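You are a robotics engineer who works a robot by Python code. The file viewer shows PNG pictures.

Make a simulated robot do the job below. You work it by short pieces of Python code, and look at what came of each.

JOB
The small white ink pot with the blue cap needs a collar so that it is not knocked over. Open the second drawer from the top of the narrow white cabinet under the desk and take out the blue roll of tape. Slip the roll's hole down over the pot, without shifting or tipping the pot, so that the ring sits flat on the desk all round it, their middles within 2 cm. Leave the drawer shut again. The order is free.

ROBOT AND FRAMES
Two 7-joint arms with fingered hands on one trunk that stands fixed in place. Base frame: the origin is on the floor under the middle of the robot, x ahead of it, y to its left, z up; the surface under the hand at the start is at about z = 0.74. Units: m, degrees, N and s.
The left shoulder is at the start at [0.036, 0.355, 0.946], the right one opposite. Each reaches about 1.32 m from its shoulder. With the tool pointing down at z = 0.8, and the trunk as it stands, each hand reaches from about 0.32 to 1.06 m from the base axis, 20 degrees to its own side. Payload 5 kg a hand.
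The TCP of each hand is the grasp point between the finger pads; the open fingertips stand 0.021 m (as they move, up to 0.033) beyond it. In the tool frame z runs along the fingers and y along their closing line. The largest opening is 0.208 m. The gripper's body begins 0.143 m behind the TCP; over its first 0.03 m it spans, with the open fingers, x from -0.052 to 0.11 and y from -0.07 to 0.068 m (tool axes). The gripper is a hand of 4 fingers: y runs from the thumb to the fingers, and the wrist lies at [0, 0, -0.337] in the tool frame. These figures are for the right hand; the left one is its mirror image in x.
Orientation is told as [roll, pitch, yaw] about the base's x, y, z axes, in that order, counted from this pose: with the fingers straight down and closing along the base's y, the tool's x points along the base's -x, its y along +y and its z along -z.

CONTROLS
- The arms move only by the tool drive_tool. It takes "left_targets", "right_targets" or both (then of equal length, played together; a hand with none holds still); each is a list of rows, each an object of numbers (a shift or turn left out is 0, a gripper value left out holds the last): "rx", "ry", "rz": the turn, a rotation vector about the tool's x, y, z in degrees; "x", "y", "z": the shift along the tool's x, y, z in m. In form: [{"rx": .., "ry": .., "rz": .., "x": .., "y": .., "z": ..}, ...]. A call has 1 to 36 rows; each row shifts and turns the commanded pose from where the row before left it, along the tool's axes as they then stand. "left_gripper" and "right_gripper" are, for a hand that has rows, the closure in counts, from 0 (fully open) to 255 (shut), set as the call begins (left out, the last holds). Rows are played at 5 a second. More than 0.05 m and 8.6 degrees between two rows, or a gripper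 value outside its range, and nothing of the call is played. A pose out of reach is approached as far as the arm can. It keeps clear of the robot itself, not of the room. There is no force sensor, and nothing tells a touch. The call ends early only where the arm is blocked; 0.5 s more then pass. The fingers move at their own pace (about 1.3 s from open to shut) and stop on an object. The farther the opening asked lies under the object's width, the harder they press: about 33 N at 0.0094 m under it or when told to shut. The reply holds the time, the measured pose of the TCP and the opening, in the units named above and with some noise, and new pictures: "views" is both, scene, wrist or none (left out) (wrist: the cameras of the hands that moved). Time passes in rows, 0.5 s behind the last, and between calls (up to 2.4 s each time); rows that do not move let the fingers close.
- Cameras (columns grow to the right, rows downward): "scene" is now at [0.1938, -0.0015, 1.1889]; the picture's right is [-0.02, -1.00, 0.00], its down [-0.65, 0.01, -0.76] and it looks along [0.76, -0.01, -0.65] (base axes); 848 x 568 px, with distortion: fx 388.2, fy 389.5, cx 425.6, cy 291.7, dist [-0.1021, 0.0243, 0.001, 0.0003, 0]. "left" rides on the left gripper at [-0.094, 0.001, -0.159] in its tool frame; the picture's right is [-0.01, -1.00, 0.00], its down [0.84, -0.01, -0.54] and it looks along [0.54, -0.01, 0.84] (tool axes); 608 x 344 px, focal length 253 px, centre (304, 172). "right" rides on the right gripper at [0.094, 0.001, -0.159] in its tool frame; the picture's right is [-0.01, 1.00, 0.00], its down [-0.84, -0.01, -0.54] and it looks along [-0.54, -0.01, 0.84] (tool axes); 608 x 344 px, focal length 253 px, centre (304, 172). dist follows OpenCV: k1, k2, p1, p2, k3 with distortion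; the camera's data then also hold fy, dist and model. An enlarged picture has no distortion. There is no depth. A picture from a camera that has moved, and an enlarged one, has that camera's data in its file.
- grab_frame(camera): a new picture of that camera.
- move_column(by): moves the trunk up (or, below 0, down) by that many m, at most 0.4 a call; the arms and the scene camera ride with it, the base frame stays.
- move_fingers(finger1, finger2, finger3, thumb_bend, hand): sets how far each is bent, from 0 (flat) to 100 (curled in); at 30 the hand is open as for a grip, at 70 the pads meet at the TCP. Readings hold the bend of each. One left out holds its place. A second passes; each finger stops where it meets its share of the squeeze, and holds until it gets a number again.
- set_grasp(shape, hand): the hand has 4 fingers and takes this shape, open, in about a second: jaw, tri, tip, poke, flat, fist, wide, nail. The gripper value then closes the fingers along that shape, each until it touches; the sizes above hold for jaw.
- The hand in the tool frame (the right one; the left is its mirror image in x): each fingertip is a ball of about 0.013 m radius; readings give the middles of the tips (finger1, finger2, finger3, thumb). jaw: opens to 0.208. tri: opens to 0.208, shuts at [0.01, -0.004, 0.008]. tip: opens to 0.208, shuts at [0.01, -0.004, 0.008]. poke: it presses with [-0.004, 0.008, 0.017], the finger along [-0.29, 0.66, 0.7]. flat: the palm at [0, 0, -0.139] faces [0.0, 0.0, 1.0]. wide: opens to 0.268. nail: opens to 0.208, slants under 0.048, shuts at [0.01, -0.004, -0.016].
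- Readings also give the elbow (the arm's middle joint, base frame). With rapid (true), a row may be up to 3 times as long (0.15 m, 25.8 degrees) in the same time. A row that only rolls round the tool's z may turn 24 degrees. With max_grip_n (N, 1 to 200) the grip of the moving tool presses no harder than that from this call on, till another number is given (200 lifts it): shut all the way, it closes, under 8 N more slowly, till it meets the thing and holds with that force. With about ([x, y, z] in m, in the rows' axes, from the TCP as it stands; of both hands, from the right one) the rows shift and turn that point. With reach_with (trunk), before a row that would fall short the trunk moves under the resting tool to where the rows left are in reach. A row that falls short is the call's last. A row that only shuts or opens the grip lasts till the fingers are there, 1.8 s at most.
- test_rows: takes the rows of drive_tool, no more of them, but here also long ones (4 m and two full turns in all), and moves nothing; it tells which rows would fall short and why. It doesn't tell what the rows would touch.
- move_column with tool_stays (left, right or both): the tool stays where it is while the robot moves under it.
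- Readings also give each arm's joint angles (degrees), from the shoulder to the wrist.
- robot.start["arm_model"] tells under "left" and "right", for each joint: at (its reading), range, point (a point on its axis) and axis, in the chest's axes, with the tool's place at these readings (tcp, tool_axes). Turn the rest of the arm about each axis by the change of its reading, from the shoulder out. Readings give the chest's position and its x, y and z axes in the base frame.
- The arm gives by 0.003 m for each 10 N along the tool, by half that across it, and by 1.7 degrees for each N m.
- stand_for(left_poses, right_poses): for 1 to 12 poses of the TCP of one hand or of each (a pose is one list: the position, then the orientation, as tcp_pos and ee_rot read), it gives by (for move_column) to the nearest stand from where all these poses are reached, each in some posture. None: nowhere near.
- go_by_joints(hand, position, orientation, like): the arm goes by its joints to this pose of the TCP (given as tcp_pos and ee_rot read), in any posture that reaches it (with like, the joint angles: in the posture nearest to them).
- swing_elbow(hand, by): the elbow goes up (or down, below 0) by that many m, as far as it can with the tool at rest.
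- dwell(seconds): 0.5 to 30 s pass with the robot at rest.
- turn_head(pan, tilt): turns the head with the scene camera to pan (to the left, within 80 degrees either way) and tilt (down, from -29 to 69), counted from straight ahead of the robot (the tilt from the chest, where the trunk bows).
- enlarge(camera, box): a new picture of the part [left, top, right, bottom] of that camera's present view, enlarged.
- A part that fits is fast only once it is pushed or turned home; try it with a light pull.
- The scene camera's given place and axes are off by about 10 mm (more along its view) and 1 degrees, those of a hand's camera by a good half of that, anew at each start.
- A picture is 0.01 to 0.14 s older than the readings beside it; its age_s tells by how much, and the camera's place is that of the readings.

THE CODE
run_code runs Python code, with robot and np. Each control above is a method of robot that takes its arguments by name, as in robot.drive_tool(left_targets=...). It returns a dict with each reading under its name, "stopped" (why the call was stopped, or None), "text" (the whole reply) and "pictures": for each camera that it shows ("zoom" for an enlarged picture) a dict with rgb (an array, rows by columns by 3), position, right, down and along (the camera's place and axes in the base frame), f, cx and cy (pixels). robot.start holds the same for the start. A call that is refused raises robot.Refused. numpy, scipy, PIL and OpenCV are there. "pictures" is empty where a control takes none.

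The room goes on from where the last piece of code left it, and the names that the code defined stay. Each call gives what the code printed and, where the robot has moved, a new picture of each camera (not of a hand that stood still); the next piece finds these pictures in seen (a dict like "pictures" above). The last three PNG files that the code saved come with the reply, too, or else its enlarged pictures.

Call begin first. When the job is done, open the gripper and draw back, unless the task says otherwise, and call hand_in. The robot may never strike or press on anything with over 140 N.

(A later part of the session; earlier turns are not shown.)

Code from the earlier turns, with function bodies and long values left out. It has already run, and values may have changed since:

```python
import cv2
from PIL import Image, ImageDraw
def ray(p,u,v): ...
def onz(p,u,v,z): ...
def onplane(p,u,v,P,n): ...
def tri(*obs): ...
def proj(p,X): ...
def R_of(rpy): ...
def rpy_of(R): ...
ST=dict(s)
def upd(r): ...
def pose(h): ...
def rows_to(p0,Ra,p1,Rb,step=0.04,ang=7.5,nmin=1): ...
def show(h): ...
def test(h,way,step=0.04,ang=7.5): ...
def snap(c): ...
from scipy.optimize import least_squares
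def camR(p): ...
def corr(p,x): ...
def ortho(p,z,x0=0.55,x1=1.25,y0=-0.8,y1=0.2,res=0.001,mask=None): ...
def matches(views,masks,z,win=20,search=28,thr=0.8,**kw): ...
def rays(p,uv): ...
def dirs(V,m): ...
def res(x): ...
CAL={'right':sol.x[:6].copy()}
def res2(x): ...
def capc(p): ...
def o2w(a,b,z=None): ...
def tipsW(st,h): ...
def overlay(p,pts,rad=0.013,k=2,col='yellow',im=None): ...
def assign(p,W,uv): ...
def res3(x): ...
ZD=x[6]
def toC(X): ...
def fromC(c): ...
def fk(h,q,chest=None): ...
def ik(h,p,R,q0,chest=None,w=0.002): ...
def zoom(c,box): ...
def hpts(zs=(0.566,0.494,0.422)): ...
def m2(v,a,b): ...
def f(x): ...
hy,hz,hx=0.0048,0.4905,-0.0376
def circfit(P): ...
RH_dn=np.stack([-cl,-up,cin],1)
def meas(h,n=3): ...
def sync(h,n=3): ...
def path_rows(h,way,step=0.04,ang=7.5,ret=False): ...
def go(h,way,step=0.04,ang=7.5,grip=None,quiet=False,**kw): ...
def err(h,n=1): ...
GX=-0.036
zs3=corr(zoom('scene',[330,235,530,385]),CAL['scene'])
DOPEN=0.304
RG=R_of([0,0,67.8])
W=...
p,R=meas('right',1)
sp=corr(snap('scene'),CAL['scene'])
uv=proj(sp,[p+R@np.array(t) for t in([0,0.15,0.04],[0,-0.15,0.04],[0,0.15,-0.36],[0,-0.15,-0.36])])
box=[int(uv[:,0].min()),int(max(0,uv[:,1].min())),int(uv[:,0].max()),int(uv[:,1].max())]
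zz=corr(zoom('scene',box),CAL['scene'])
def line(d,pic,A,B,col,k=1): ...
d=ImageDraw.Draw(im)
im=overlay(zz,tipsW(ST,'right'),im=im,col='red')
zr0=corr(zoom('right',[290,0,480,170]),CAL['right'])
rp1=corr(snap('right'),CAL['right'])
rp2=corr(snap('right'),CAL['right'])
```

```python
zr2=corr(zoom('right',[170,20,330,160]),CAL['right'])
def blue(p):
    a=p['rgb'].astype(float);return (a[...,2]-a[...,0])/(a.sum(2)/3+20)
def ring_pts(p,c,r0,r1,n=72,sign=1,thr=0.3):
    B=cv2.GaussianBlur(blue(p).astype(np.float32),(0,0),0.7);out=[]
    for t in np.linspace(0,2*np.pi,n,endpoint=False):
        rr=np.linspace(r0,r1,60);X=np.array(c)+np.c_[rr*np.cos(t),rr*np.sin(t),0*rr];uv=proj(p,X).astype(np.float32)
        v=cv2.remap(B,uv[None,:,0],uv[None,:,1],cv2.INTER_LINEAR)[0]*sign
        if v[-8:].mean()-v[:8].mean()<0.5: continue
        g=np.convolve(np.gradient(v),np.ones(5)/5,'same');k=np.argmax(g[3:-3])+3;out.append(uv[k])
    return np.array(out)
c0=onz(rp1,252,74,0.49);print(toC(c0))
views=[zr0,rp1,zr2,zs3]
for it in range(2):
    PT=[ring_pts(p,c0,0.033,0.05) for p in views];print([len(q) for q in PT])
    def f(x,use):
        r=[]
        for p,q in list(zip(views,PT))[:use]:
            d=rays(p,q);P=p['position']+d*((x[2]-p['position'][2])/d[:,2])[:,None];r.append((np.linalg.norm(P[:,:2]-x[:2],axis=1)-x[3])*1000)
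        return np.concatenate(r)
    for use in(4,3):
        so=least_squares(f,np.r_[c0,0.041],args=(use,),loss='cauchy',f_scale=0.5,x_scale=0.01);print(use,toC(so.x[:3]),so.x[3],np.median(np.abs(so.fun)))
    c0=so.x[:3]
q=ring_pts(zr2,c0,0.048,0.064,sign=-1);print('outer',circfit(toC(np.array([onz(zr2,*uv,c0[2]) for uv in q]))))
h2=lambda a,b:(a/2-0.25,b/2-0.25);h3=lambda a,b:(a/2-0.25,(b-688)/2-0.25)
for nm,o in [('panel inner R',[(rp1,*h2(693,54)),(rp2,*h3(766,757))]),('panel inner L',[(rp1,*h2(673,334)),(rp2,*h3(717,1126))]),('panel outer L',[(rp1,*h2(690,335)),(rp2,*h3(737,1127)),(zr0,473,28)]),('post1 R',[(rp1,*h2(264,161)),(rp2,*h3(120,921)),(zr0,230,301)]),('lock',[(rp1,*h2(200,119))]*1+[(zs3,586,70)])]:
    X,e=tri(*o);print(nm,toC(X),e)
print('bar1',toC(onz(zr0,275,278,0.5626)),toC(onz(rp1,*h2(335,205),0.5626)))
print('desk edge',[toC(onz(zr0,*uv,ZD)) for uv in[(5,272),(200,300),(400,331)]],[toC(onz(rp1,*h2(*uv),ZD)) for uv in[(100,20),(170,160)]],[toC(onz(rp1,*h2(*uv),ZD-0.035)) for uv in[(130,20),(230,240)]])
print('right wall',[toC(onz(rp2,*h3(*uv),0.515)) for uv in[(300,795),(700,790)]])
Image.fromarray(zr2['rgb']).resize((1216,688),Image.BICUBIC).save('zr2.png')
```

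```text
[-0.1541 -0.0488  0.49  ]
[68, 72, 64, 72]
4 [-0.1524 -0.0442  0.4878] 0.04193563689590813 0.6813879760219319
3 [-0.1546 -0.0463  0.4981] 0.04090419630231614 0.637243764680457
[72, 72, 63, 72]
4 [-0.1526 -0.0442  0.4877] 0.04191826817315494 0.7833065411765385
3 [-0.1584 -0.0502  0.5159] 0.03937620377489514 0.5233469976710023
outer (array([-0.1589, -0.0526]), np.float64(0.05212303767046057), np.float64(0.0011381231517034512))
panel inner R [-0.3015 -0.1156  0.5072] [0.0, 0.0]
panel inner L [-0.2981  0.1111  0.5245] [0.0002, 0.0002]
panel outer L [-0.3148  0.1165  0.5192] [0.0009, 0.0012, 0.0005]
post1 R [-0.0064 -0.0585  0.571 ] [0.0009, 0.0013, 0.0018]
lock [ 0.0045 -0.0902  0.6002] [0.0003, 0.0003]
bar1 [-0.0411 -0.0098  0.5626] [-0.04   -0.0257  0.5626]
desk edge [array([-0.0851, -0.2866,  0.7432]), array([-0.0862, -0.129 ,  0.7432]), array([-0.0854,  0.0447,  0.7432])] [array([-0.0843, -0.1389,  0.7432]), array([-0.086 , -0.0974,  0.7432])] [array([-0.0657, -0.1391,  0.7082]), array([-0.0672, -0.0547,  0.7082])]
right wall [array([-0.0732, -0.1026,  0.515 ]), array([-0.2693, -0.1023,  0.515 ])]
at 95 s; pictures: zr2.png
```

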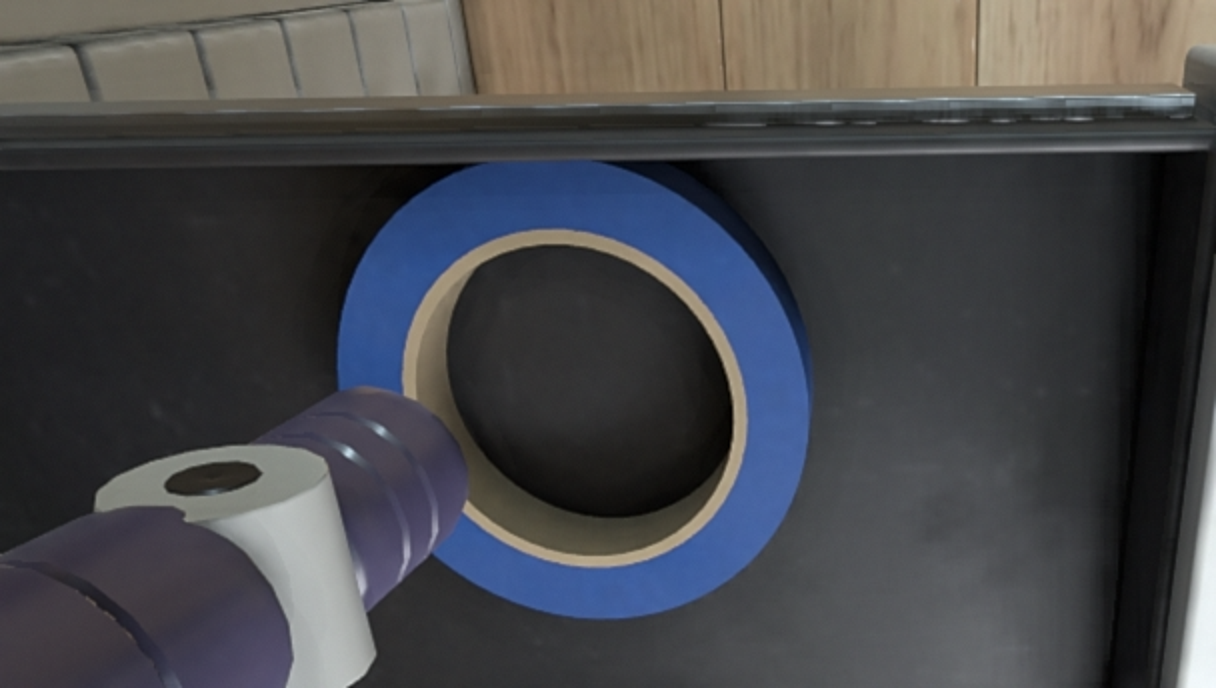

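```python
def zoom_at(c,X,half,snapfirst=True):
    p=corr(snap(c),CAL[c]);uv=proj(p,X)[0];dep=(X-p['position'])@p['along'];hw=p['f']*half/dep
    H,Wd=p['rgb'].shape[:2]
    box=[int(max(0,uv[0]-hw*1.5)),int(max(0,uv[1]-hw)),int(min(Wd,uv[0]+hw*1.5)),int(min(H,uv[1]+hw))]
    return corr(zoom(c,box),CAL[c])
c0=fromC([-0.153,-0.045,0.49])
go('right',[(fromC([-0.215,-0.16,0.585]),RG)],step=0.02);err('right',2);zr3=zoom_at('right',c0,0.07)
go('right',[(fromC([-0.215,-0.045,0.585]),R_of([0,0,67.8]))],step=0.02);err('right',2);zr4=zoom_at('right',c0,0.07)
Image.fromarray(np.vstack([zr3['rgb'],zr4['rgb']])).resize((1216,1376),Image.BICUBIC).save('zr.png')
views=[zr0,rp1,zr2,zr3,zr4,zs3]
PT=[ring_pts(p,c0,0.034,0.048) for p in views];print([len(q) for q in PT])
for use in(6,5):
    so=least_squares(f,np.r_[c0,0.041],args=(use,),loss='cauchy',f_scale=0.5,x_scale=0.01);print(use,toC(so.x[:3]),so.x[3],np.median(np.abs(so.fun)))
for p,q in zip(views,PT):
    d=rays(p,q);P=p['position']+d*((so.x[2]-p['position'][2])/d[:,2])[:,None];print(circfit(toC(P)))
```

```text
right t 96.9 pos [0.6726, -0.1035, 0.5896] rot [0.2, -0.3, 67.7] open 0.1257 elbow [0.4999, -0.5304, 1.0286] q [86.4, 24.4, -101.0, 96.1, -95.1, 77.5, 94.9] stopped None
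right at C [-0.2159 -0.1579  0.5895] err C [-0.0009  0.0021  0.0045] rot err [0.11 0.28 0.  ] open 0.1257
right t 99.5 pos [0.7155, 0.0008, 0.587] rot [0.6, 0.3, 67.7] open 0.1257 elbow [0.5266, -0.4211, 1.0198] q [85.4, 11.3, -99.8, 80.8, -93.0, 78.8, 92.5] stopped None
right at C [-0.2157 -0.0444  0.5871] err C [-0.0007  0.0006  0.0021] rot err [0.11 0.28 0.  ] open 0.1257
[72, 72, 63, 57, 63, 72]
6 [-0.1524 -0.0442  0.4898] 0.04140752680971777 0.49371050391965043
5 [-0.1524 -0.0442  0.4901] 0.04136276976535684 0.33483701170002045
(array([-0.1546, -0.0428]), np.float64(0.04168434798272249), np.float64(0.00021184867784190868))
(array([-0.1528, -0.0449]), np.float64(0.04196953412442468), np.float64(0.00032975649391511666))
(array([-0.1518, -0.0438]), np.float64(0.04137133085664328), np.float64(6.844069108891209e-05))
(array([-0.1525, -0.0442]), np.float64(0.04125482031496977), np.float64(7.72477255302848e-05))
(array([-0.1526, -0.0445]), np.float64(0.04119947082073449), np.float64(0.0006208379873786215))
(array([-0.1544, -0.0457]), np.float64(0.041161332064105875), np.float64(9.99527043672843e-05))
at 100 s; pictures: scene, right, zr.png
```

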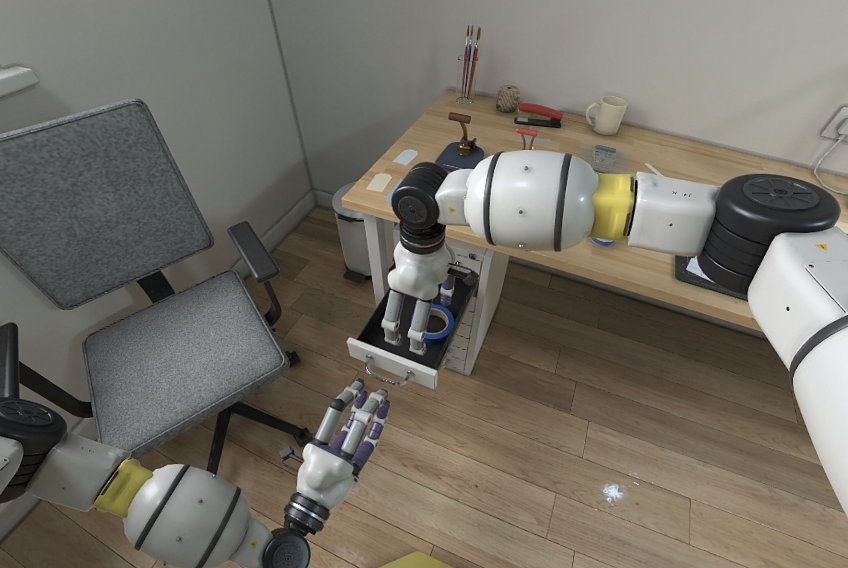

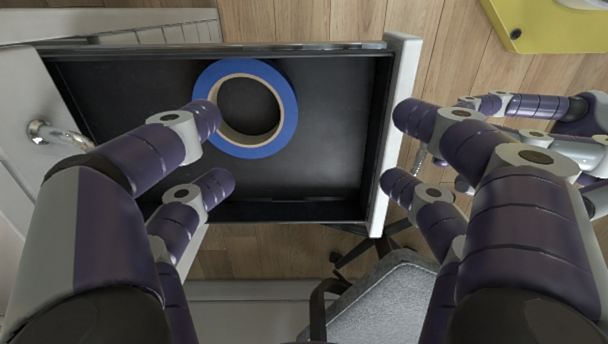

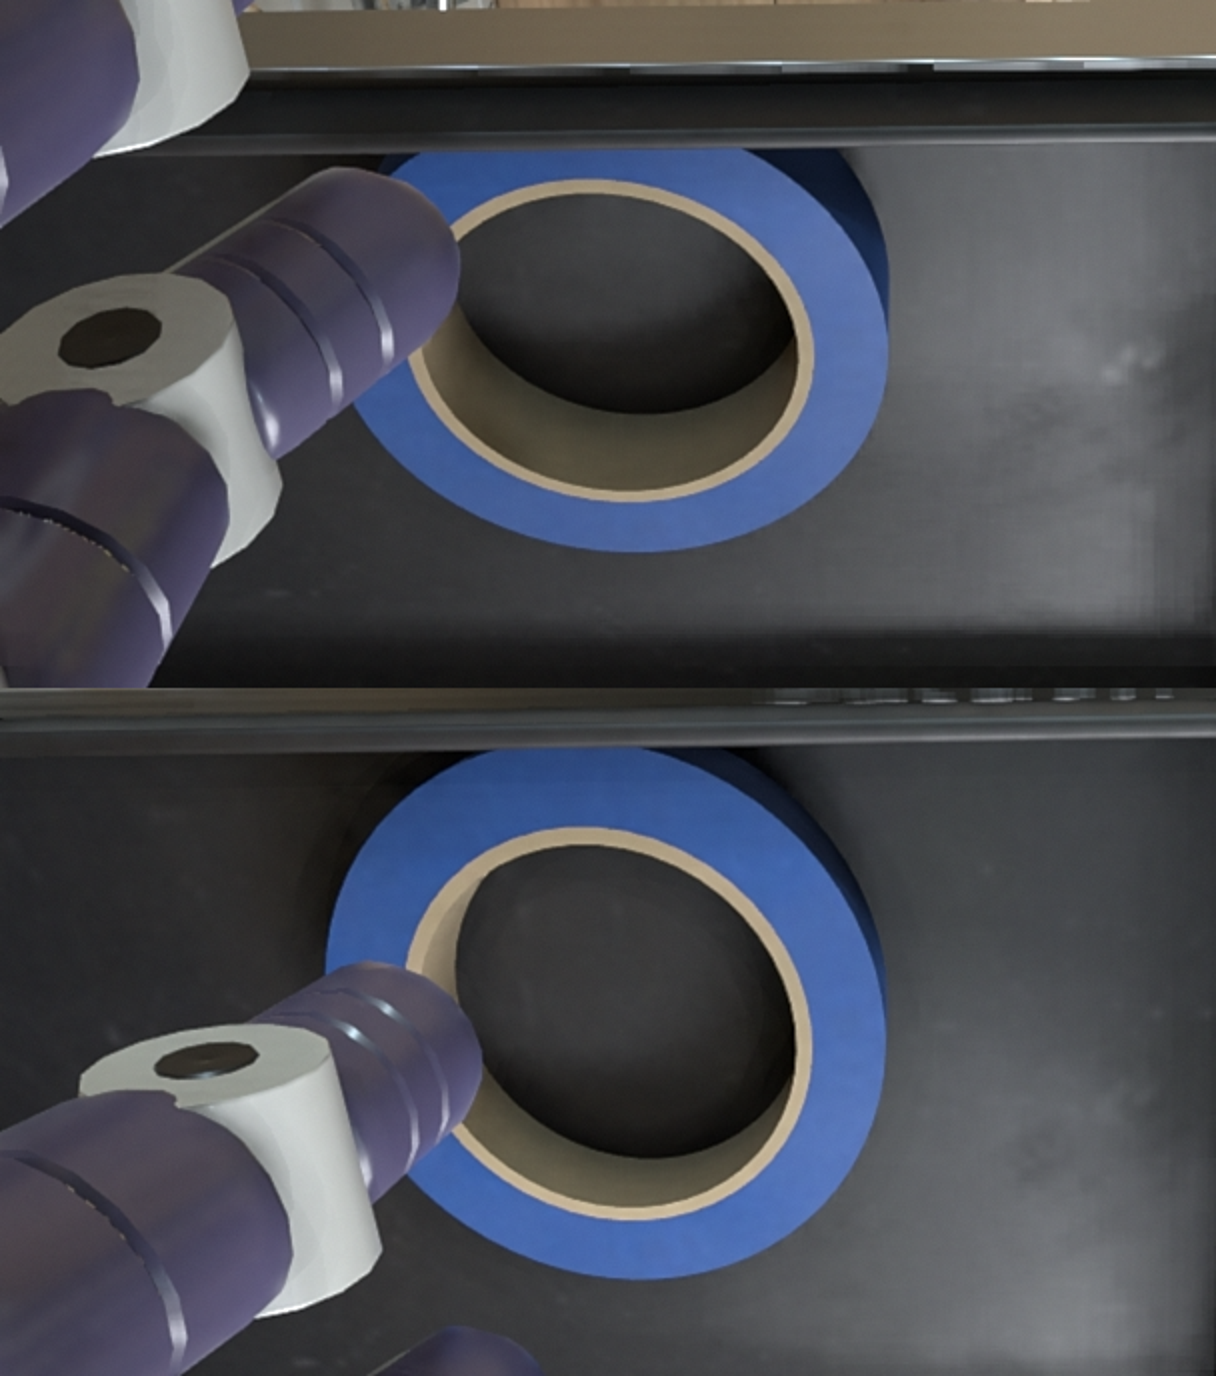

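```python
cR=so.x[:3].copy()
def radial(p,uv,z,c): return np.linalg.norm((onz(p,*uv,z)-c)[:2])
print('hole r',[radial(zr3,h2(*uv),cR[2],cR) for uv in[(628,490),(797,350),(590,194)]])
for z in(0.462,0.465,0.468): print(z,[round(radial(zr3,h2(*uv),z,cR),4) for uv in[(640,413),(540,393),(730,393)]])
print('outer r',[radial(zr3,h2(*uv),cR[2],cR) for uv in[(640,552),(888,370)]],[radial(zr4,h3(*uv),cR[2],cR) for uv in[(640,1279),(886,1050),(326,965)]])
g=int(round(255*(1-0.148/0.208)))
r=upd(robot.drive_tool(right_targets=[{}],right_gripper=g));sync('right',4)
go('right',[(fromC([-0.19,-0.0435,0.555]),RG),(fromC([-0.176,-0.0435,0.535]),RG)],step=0.008);err('right',2);print(ST['right_fingertips'])
zoom('scene',[350,200,510,380]);snap('left')
```

```text
hole r [np.float64(0.03775731557924787), np.float64(0.03793773329582399), np.float64(0.037664766884912514)]
0.462 [np.float64(0.04), np.float64(0.0413), np.float64(0.0395)]
0.465 [np.float64(0.0375), np.float64(0.0388), np.float64(0.0376)]
0.468 [np.float64(0.0349), np.float64(0.0363), np.float64(0.0358)]
outer r [np.float64(0.05611338193589837), np.float64(0.05652910283204272)] [np.float64(0.055846889870123026), np.float64(0.05639040276285679), np.float64(0.056158174808967704)]
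right t 109.9 pos [0.7523, -0.0119, 0.5347] rot [0.3, 0.0, 67.8] open 0.1431 elbow [0.5268, -0.4099, 0.9885] q [82.5, 10.1, -100.6, 73.6, -94.3, 76.3, 87.0] stopped None
right at C [-0.1771 -0.0427  0.5347] err C [-0.0011  0.0008 -0.0003] rot err [ 0.09 -0.04 -0.1 ] open 0.1431
[[0.0292, 0.0871, 0.0089], [-0.0298, 0.0853, 0.009], [-0.0289, -0.0863, 0.0085], [0.029, -0.0859, 0.009]]
at 111 s; pictures: scene, right, 176_zoom.png
```

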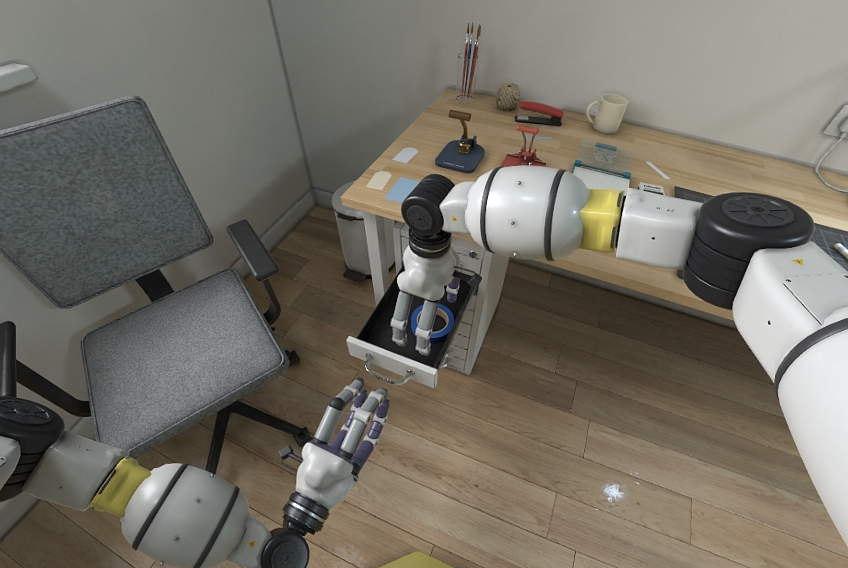

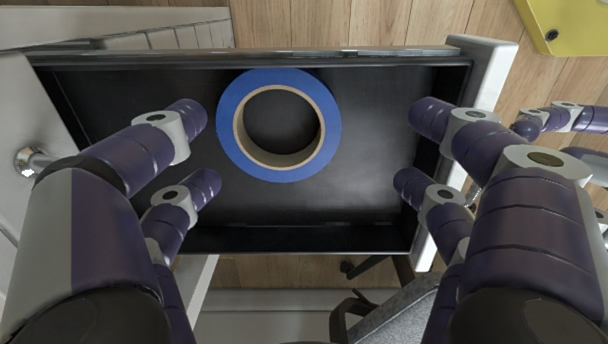

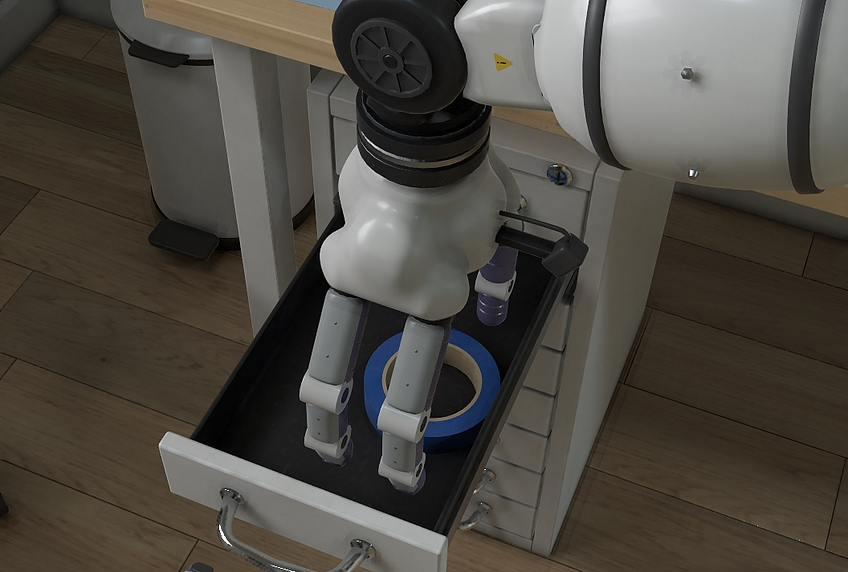

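```python
go('right',[(fromC([-0.168,-0.044,0.518]),RG)],step=0.005);e=err('right',2);print(ST['right_fingertips'])
if abs(e[0])<0.003 and e[2]<0.003:
    go('right',[(fromC([-0.168,-0.044,0.500]),RG)],step=0.005);e=err('right',2);print(ST['right_fingertips'])
zz=corr(zoom('scene',[350,200,510,380]),CAL['scene'])
rp=corr(snap('right'),CAL['right']);overlay(rp,tipsW(ST,'right')).save('rp.png');Image.fromarray(zz['rgb']).save('zz.png')
PT=ring_pts(rp,cR,0.034,0.048);print(circfit(toC(np.array([onz(rp,*uv,0.49) for uv in PT]))))
```

```text
right t 112.1 pos [0.7591, -0.0154, 0.5178] rot [0.1, 0.0, 67.8] open 0.1431 elbow [0.5236, -0.4092, 0.9779] q [81.5, 9.8, -101.0, 71.8, -94.8, 75.3, 85.7] stopped None
right at C [-0.1694 -0.0436  0.5179] err C [-0.0014  0.0004 -0.0001] rot err [ 0.09 -0.04 -0.1 ] open 0.1431
[[0.0292, 0.0871, 0.0089], [-0.0298, 0.0853, 0.009], [-0.0289, -0.0863, 0.0085], [0.029, -0.0859, 0.009]]
right t 114.3 pos [0.7595, -0.0138, 0.4993] rot [0.1, -0.1, 67.7] open 0.1431 elbow [0.5235, -0.4023, 0.9684] q [80.4, 9.4, -101.4, 70.8, -95.6, 74.3, 85.5] stopped None
right at C [-0.1693 -0.0422  0.4995] err C [-0.0013  0.0018 -0.0005] rot err [ 0.09 -0.04 -0.1 ] open 0.1431
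[[0.0292, 0.0871, 0.0089], [-0.0298, 0.0853, 0.009], [-0.0289, -0.0863, 0.0085], [0.029, -0.0859, 0.009]]
(array([-0.153 , -0.0438]), np.float64(0.041408131910642305), np.float64(0.00012146167749555968))
at 115 s; pictures: scene, right, rp.png, zz.png
```

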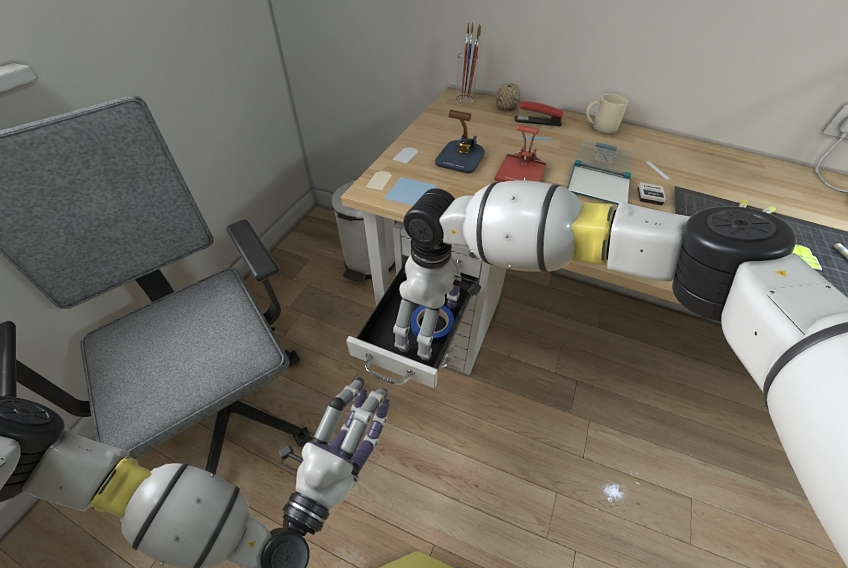

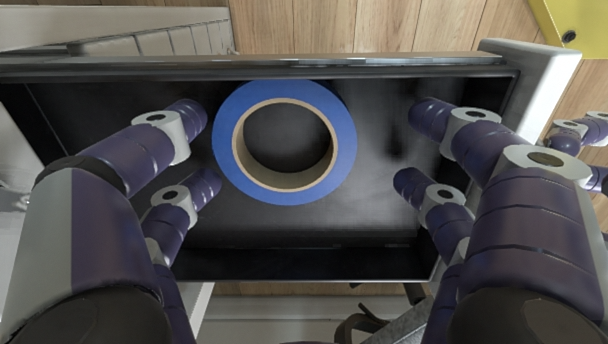

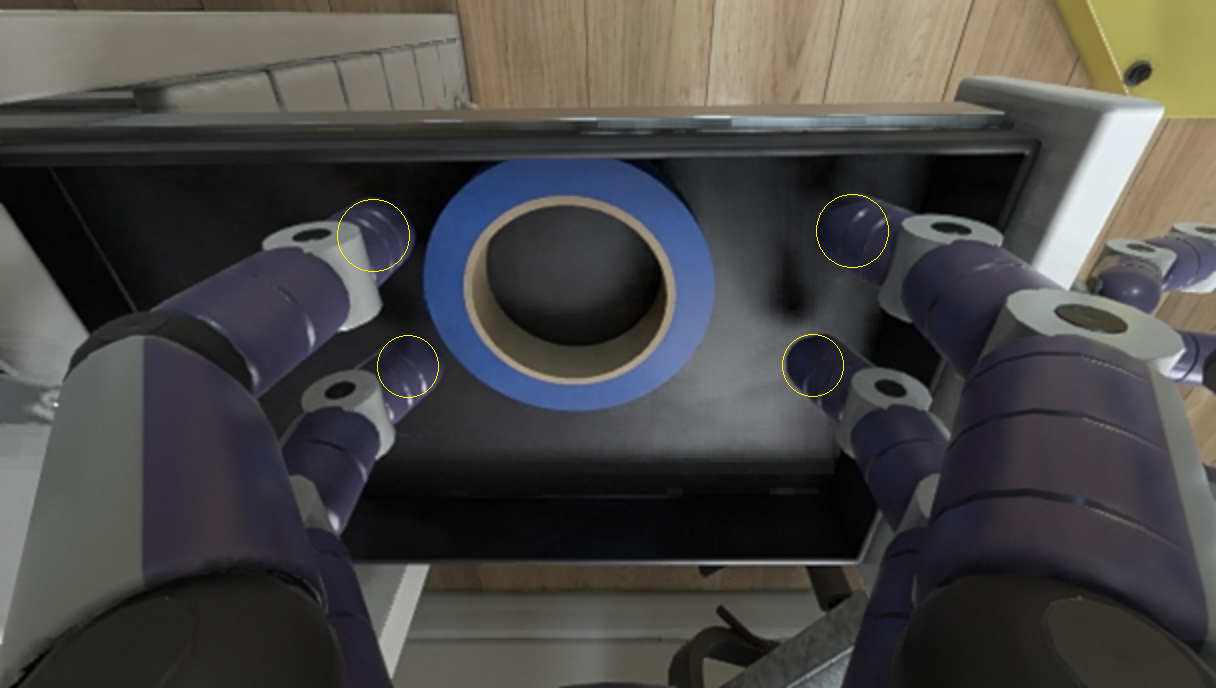

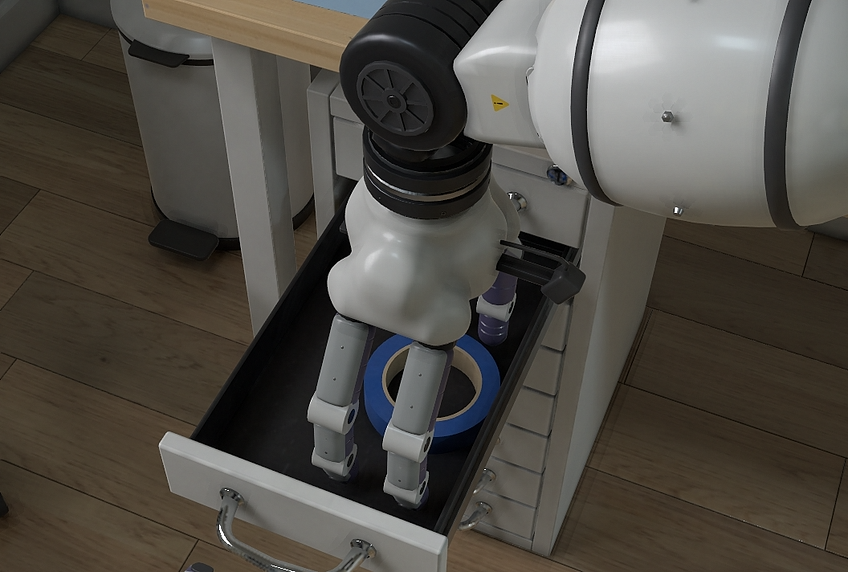

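```python
go('right',[(fromC([-0.168,-0.0445,0.4895]),RG)],step=0.004);e=err('right',2)
def gval(o): return int(round(255*(1-o/0.208)))
for o in (0.13,0.115,0.10,0.085):
    r=upd(robot.drive_tool(right_targets=[{},{}],right_gripper=gval(o),max_grip_n=18));print(o,ST['right_opening'],ST['right_fingertips'],ST['right_bend'],toC(ST['right_tcp_pos']))
e=err('right',2);print(ST['right_fingertips'])
rp=corr(snap('right'),CAL['right']);overlay(rp,tipsW(ST,'right')).save('rp.png')
PT=ring_pts(rp,fromC([-0.167,-0.044,0.49]),0.030,0.05);print(circfit(toC(np.array([onz(rp,*uv,0.49) for uv in PT]))))
```

```text
right t 116.2 pos [0.7584, -0.0151, 0.4907] rot [0.0, -0.1, 67.7] open 0.1432 elbow [0.5188, -0.4031, 0.9624] q [79.8, 9.2, -101.7, 70.3, -96.0, 73.7, 85.3] stopped None
right at C [-0.1698 -0.0432  0.4901] err C [-0.0018  0.0013  0.0006] rot err [ 0.13  0.05 -0.1 ] open 0.1463
0.13 0.1317 [[0.0293, 0.0816, 0.0078], [-0.0297, 0.0824, 0.0076], [-0.0294, -0.0809, 0.0078], [0.029, -0.0786, 0.008]] [43.0, 43.0, 44.0, 46.0] [-0.1694 -0.0428  0.4898]
0.115 0.1166 [[0.0294, 0.0721, 0.008], [-0.029, 0.0747, 0.0077], [-0.0279, -0.0722, 0.0078], [0.0292, -0.0702, 0.0074]] [47.0, 47.0, 47.0, 48.0] [-0.1692 -0.0432  0.4897]
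0.1 0.1004 [[0.0287, 0.0631, 0.0104], [-0.0287, 0.0623, 0.0093], [-0.0289, -0.0631, 0.0092], [0.0291, -0.0635, 0.008]] [51.0, 51.0, 51.0, 51.0] [-0.1691 -0.0431  0.4902]
0.085 0.0914 [[0.0295, 0.0593, 0.0077], [-0.029, 0.0589, 0.0082], [-0.0292, -0.0561, 0.0082], [0.0297, -0.0595, 0.0077]] [52.0, 53.0, 53.0, 52.0] [-0.1693 -0.0431  0.4896]
right at C [-0.1692 -0.0432  0.4896] err C [-0.0012  0.0013  0.0001] rot err [ 0.   0.  -0.1] open 0.0914
[[0.0295, 0.0593, 0.0077], [-0.029, 0.0589, 0.0082], [-0.0292, -0.0561, 0.0082], [0.0297, -0.0595, 0.0077]]
(array([-0.1711, -0.0439]), np.float64(0.04157132219641983), np.float64(9.648467355524654e-05))
at 124 s; pictures: scene, right, rp.png
```

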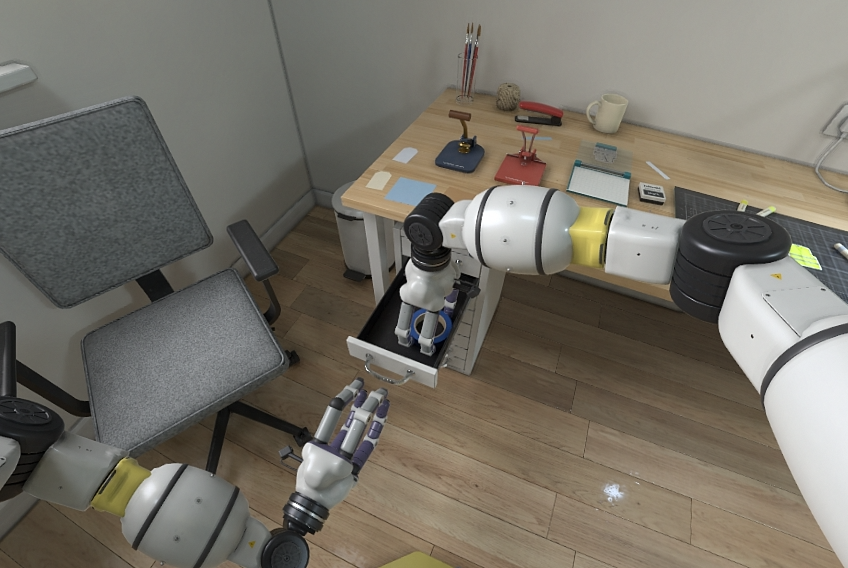

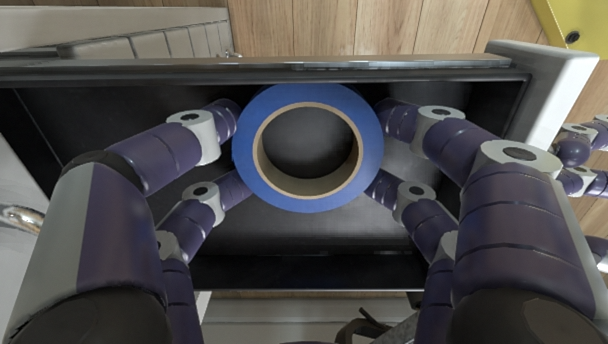

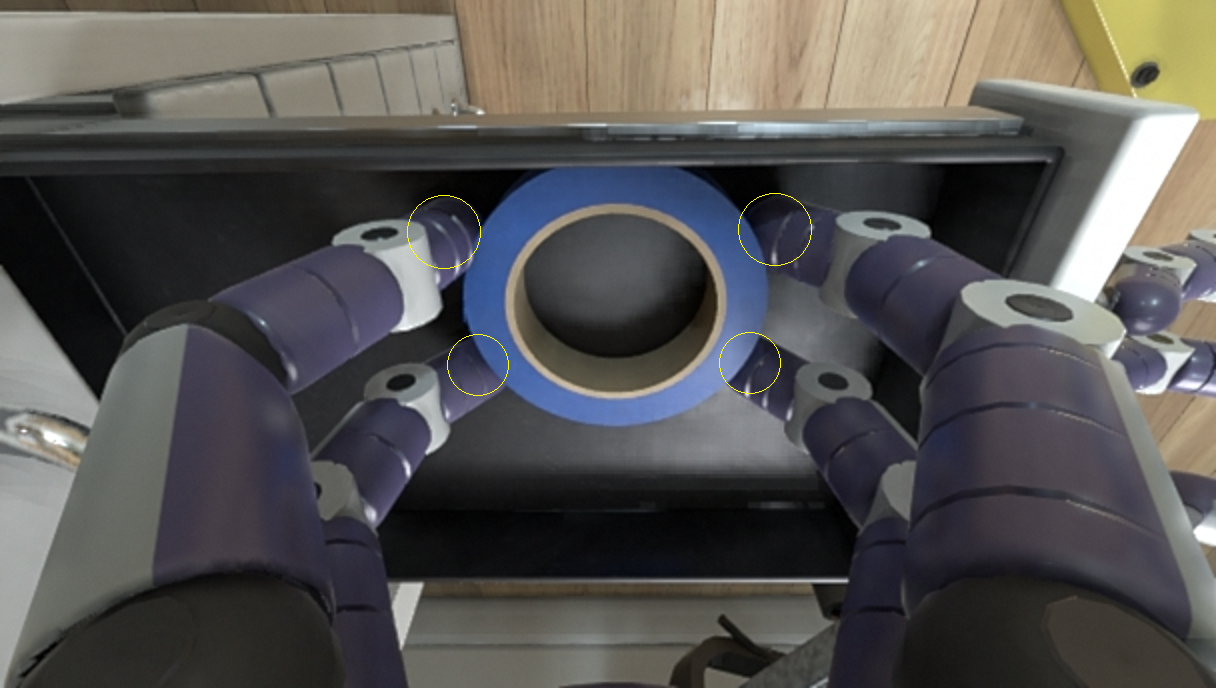

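```python
r=upd(robot.drive_tool(right_targets=[{},{}],right_gripper=gval(0.07),max_grip_n=20));print(ST['right_opening'],ST['right_fingertips'])
go('right',[(fromC([-0.170,-0.040,0.496]),RG),(fromC([-0.174,-0.030,0.53]),RG)],step=0.005);err('right',1);print(ST['right_fingertips'])
rp=corr(snap('right'),CAL['right'])
def inhand(p,z0=-0.0004):
    P,R=pose('right');c=P+R@np.array([0,0,z0]);q=ring_pts(p,c,0.030,0.05);T=(np.array([onplane(p,*uv,c,R[:,2]) for uv in q])-P)@R
    return circfit(T),len(q)
print(inhand(rp))
if 0.08<ST['right_opening']<0.1 and abs(inhand(rp)[0][1]-0.0415)<0.001:
    go('right',[(fromC([-0.18,-0.030,0.56]),RG),(fromC([-0.225,-0.030,0.59]),RG),(fromC([-0.23,-0.030,0.66]),RG)],step=0.012);err('right',1)
    rp=corr(snap('right'),CAL['right']);print(inhand(rp))
zoom('scene',[350,200,510,380])
```

```text
0.0914 [[0.0295, 0.0593, 0.0077], [-0.029, 0.0589, 0.0082], [-0.0292, -0.0561, 0.0082], [0.0307, -0.0582, 0.0083]]
right t 126.9 pos [0.758, -0.0002, 0.5316] rot [0.0, -0.1, 67.7] open 0.0909 elbow [0.5268, -0.3962, 0.9835] q [82.0, 8.5, -100.4, 71.3, -94.7, 76.2, 86.4] stopped None
right at C [-0.1758 -0.0298  0.5312] err C [-0.0018  0.0002  0.0012] rot err [ 0.09 -0.04 -0.1 ] open 0.0909
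[[0.0295, 0.0593, 0.0077], [-0.029, 0.0589, 0.0082], [-0.0292, -0.0561, 0.0082], [0.0307, -0.0582, 0.0083]]
((array([0.0012, 0.0006]), np.float64(0.04108882281946557), np.float64(0.000113035025766076)), 72)
right t 130.6 pos [0.7084, 0.0214, 0.6602] rot [0.0, -0.1, 67.7] open 0.0909 elbow [0.5296, -0.4129, 1.0557] q [90.0, 10.5, -96.8, 82.9, -90.0, 82.9, 94.7] stopped None
right at C [-0.2304 -0.0286  0.6603] err C [-0.0004  0.0014  0.0003] rot err [ 0.09 -0.04 -0.1 ] open 0.0909
((array([-0.0005,  0.0006]), np.float64(0.041339205288726845), np.float64(0.00012528644194515816)), 72)
at 131 s; pictures: scene, right, 206_zoom.png
```

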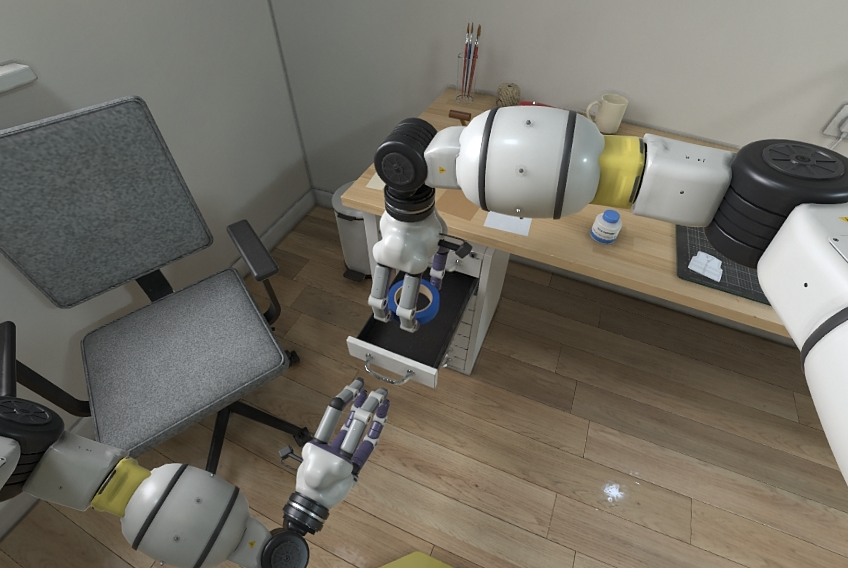

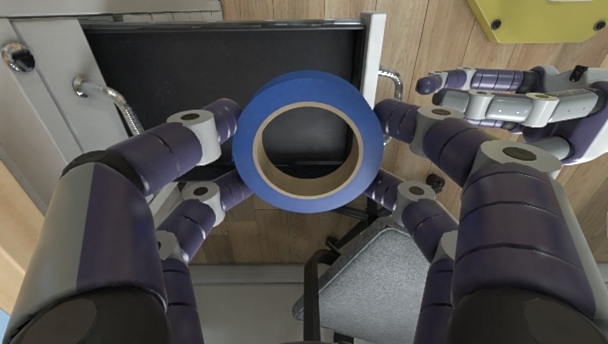

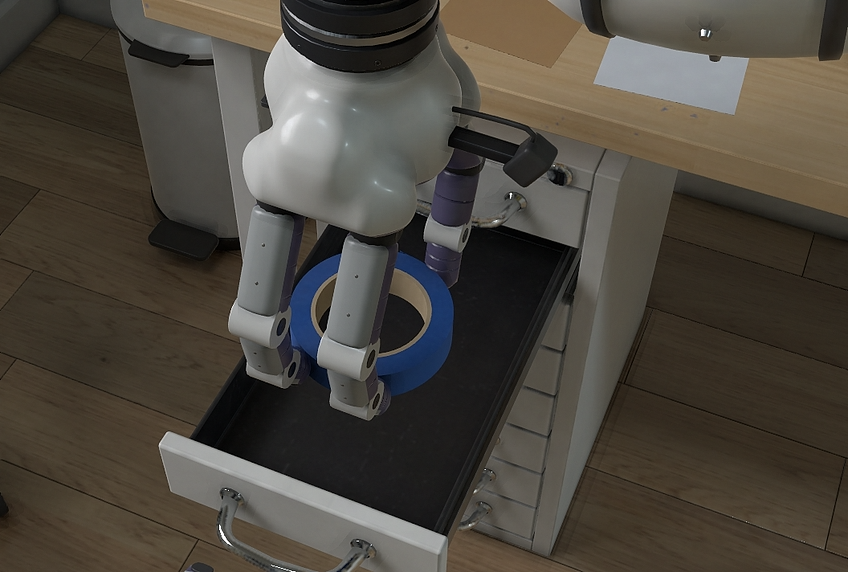

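```python
POT=np.array([0.831,-0.399,ZD]);RP=R_of([0,0,-10])
W=[(fromC([-0.23,-0.030,0.87]),RG),([0.76,-0.22,0.89],R_of([0,0,35])),([0.84,-0.399,0.89],RP),([0.831,-0.399,0.77],RP)]
r=test('right',W)
if 'short' not in r['text']:
    go('right',W[:3],step=0.02,ang=4);err('right',2)
    upd(robot.turn_head(pan=-28,tilt=38))
    zp1=zoom_at('right',POT+[0,0,0.04],0.06);zsp=zoom_at('scene',POT+[0,0,0.08],0.11)
    Image.fromarray(zp1['rgb']).resize((1216,688),Image.BICUBIC).save('zp1.png');Image.fromarray(zsp['rgb']).save('zsp.png')
```

```text
every row is in reach
right fingertips at the last pose, as now bent (base frame): [[0.811, -0.335, 0.763], [0.868, -0.346, 0.763], [0.848, -0.458, 0.763], [0.79, -0.45, 0.763]]
right t 138.7 pos [0.8369, -0.3965, 0.8913] rot [0.2, 0.1, -9.9] open 0.0908 elbow [0.4367, -0.6405, 1.1602] q [103.8, 37.8, -93.2, 73.0, -81.3, 97.5, 135.3] stopped None
right at C [ 0.0465 -0.3668  0.8915] err C [-0.004   0.0012  0.0015] rot err [ 0.03 -0.11  0.25] open 0.0908
at 141 s; pictures: scene, right, zp1.png, zsp.png
```

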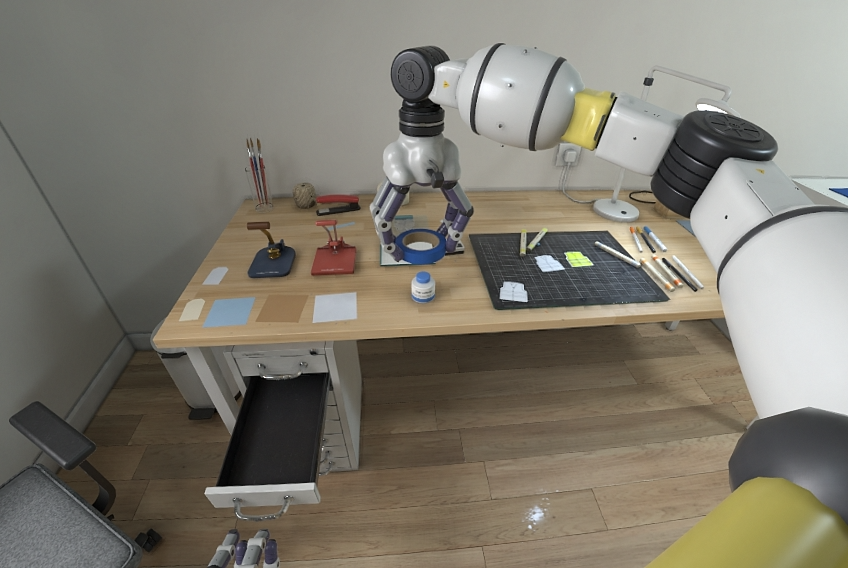

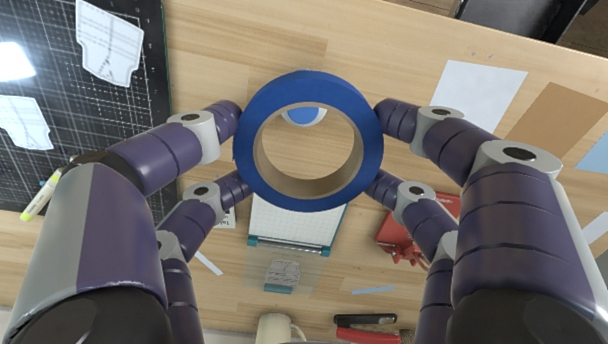

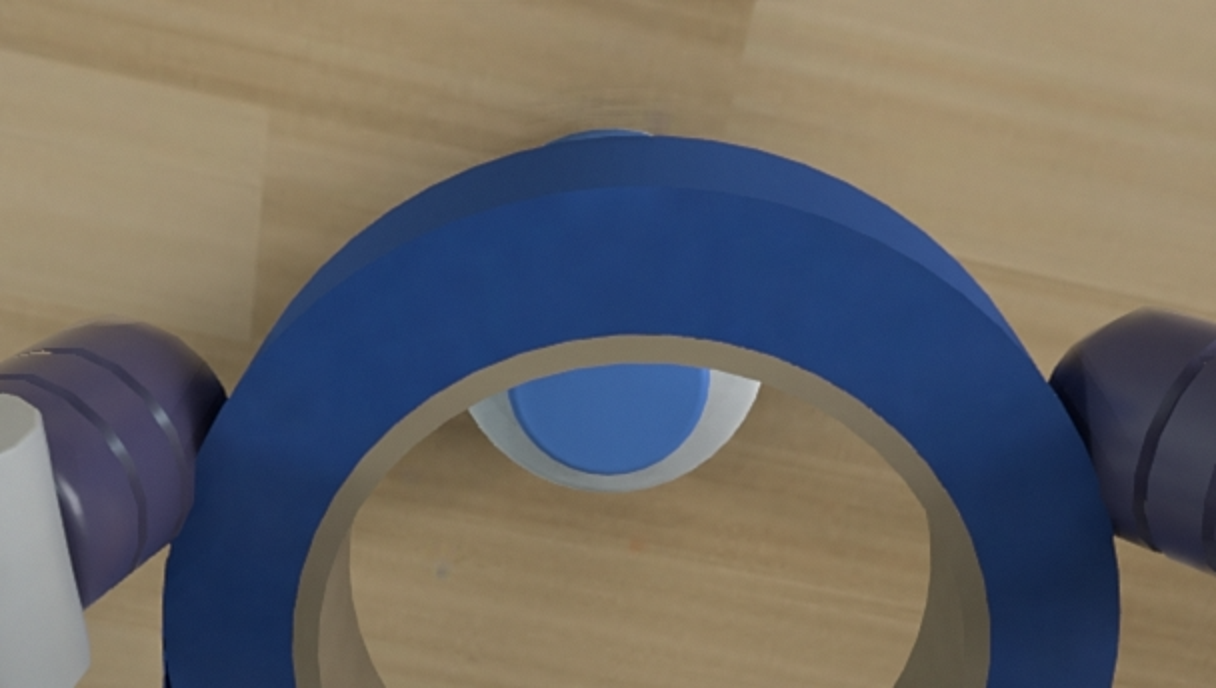

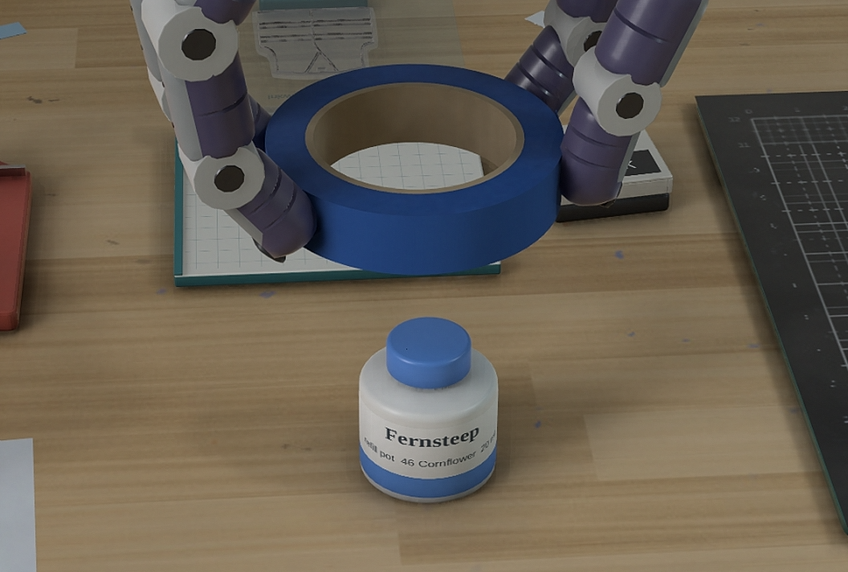

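```python
print('pot width',np.linalg.norm(onz(zsp,359,400,0.775)-onz(zsp,498,400,0.775)),'cap',np.linalg.norm(onz(zsp,387,345,0.797)-onz(zsp,471,345,0.797)))
print('cap top',tri((zsp,429,343),(zp1,*h2(610,385))))
sync('right',3)
go('right',[([0.832,-0.399,0.84],RP)],step=0.01);err('right',3)
zp2=zoom_at('right',np.array(ST['right_tcp_pos'])-[0,0,0.012],0.062);zsp2=zoom_at('scene',POT+[0,0,0.05],0.09)
def circ(d,p,c,r,col,k):
    t=np.linspace(0,2*np.pi,90);q=(proj(p,np.array(c)+np.c_[r*np.cos(t),r*np.sin(t),0*t])+0.5)*k-0.5;d.line([tuple(x) for x in q],fill=col)
def drawpot(p,name,k=2):
    im=Image.fromarray(p['rgb']).resize((p['rgb'].shape[1]*k,p['rgb'].shape[0]*k),Image.BICUBIC);d=ImageDraw.Draw(im)
    circ(d,p,[POT[0],POT[1],0.797],0.017,'yellow',k);circ(d,p,POT+[0,0,0.002],0.029,'yellow',k);circ(d,p,POT+[0,0,0.036],0.029,'yellow',k)
    P=np.array(ST['right_tcp_pos']);circ(d,p,P,0.038,'red',k);circ(d,p,P-[0,0,0.025],0.038,'red',k);circ(d,p,P-[0,0,0.025],0.0562,'red',k)
    im.save(name)
drawpot(zp2,'a.png');drawpot(zsp2,'b.png')
```

```text
pot width 0.05586187139573197 cap 0.03347268956722436
cap top (array([ 0.8328, -0.4001,  0.7959]), [0.0007, 0.0007])
right t 144.2 pos [0.8359, -0.4014, 0.8404] rot [-0.1, -0.1, -10.3] open 0.0908 elbow [0.436, -0.6488, 1.1388] q [101.1, 39.3, -94.6, 75.8, -82.8, 93.8, 136.7] stopped None
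right at C [ 0.0476 -0.3717  0.84  ] err C [ 0.0045 -0.0006 -0.    ] rot err [-0.02 -0.1  -0.2 ] open 0.0908
at 146 s; pictures: scene, right, a.png, b.png
```

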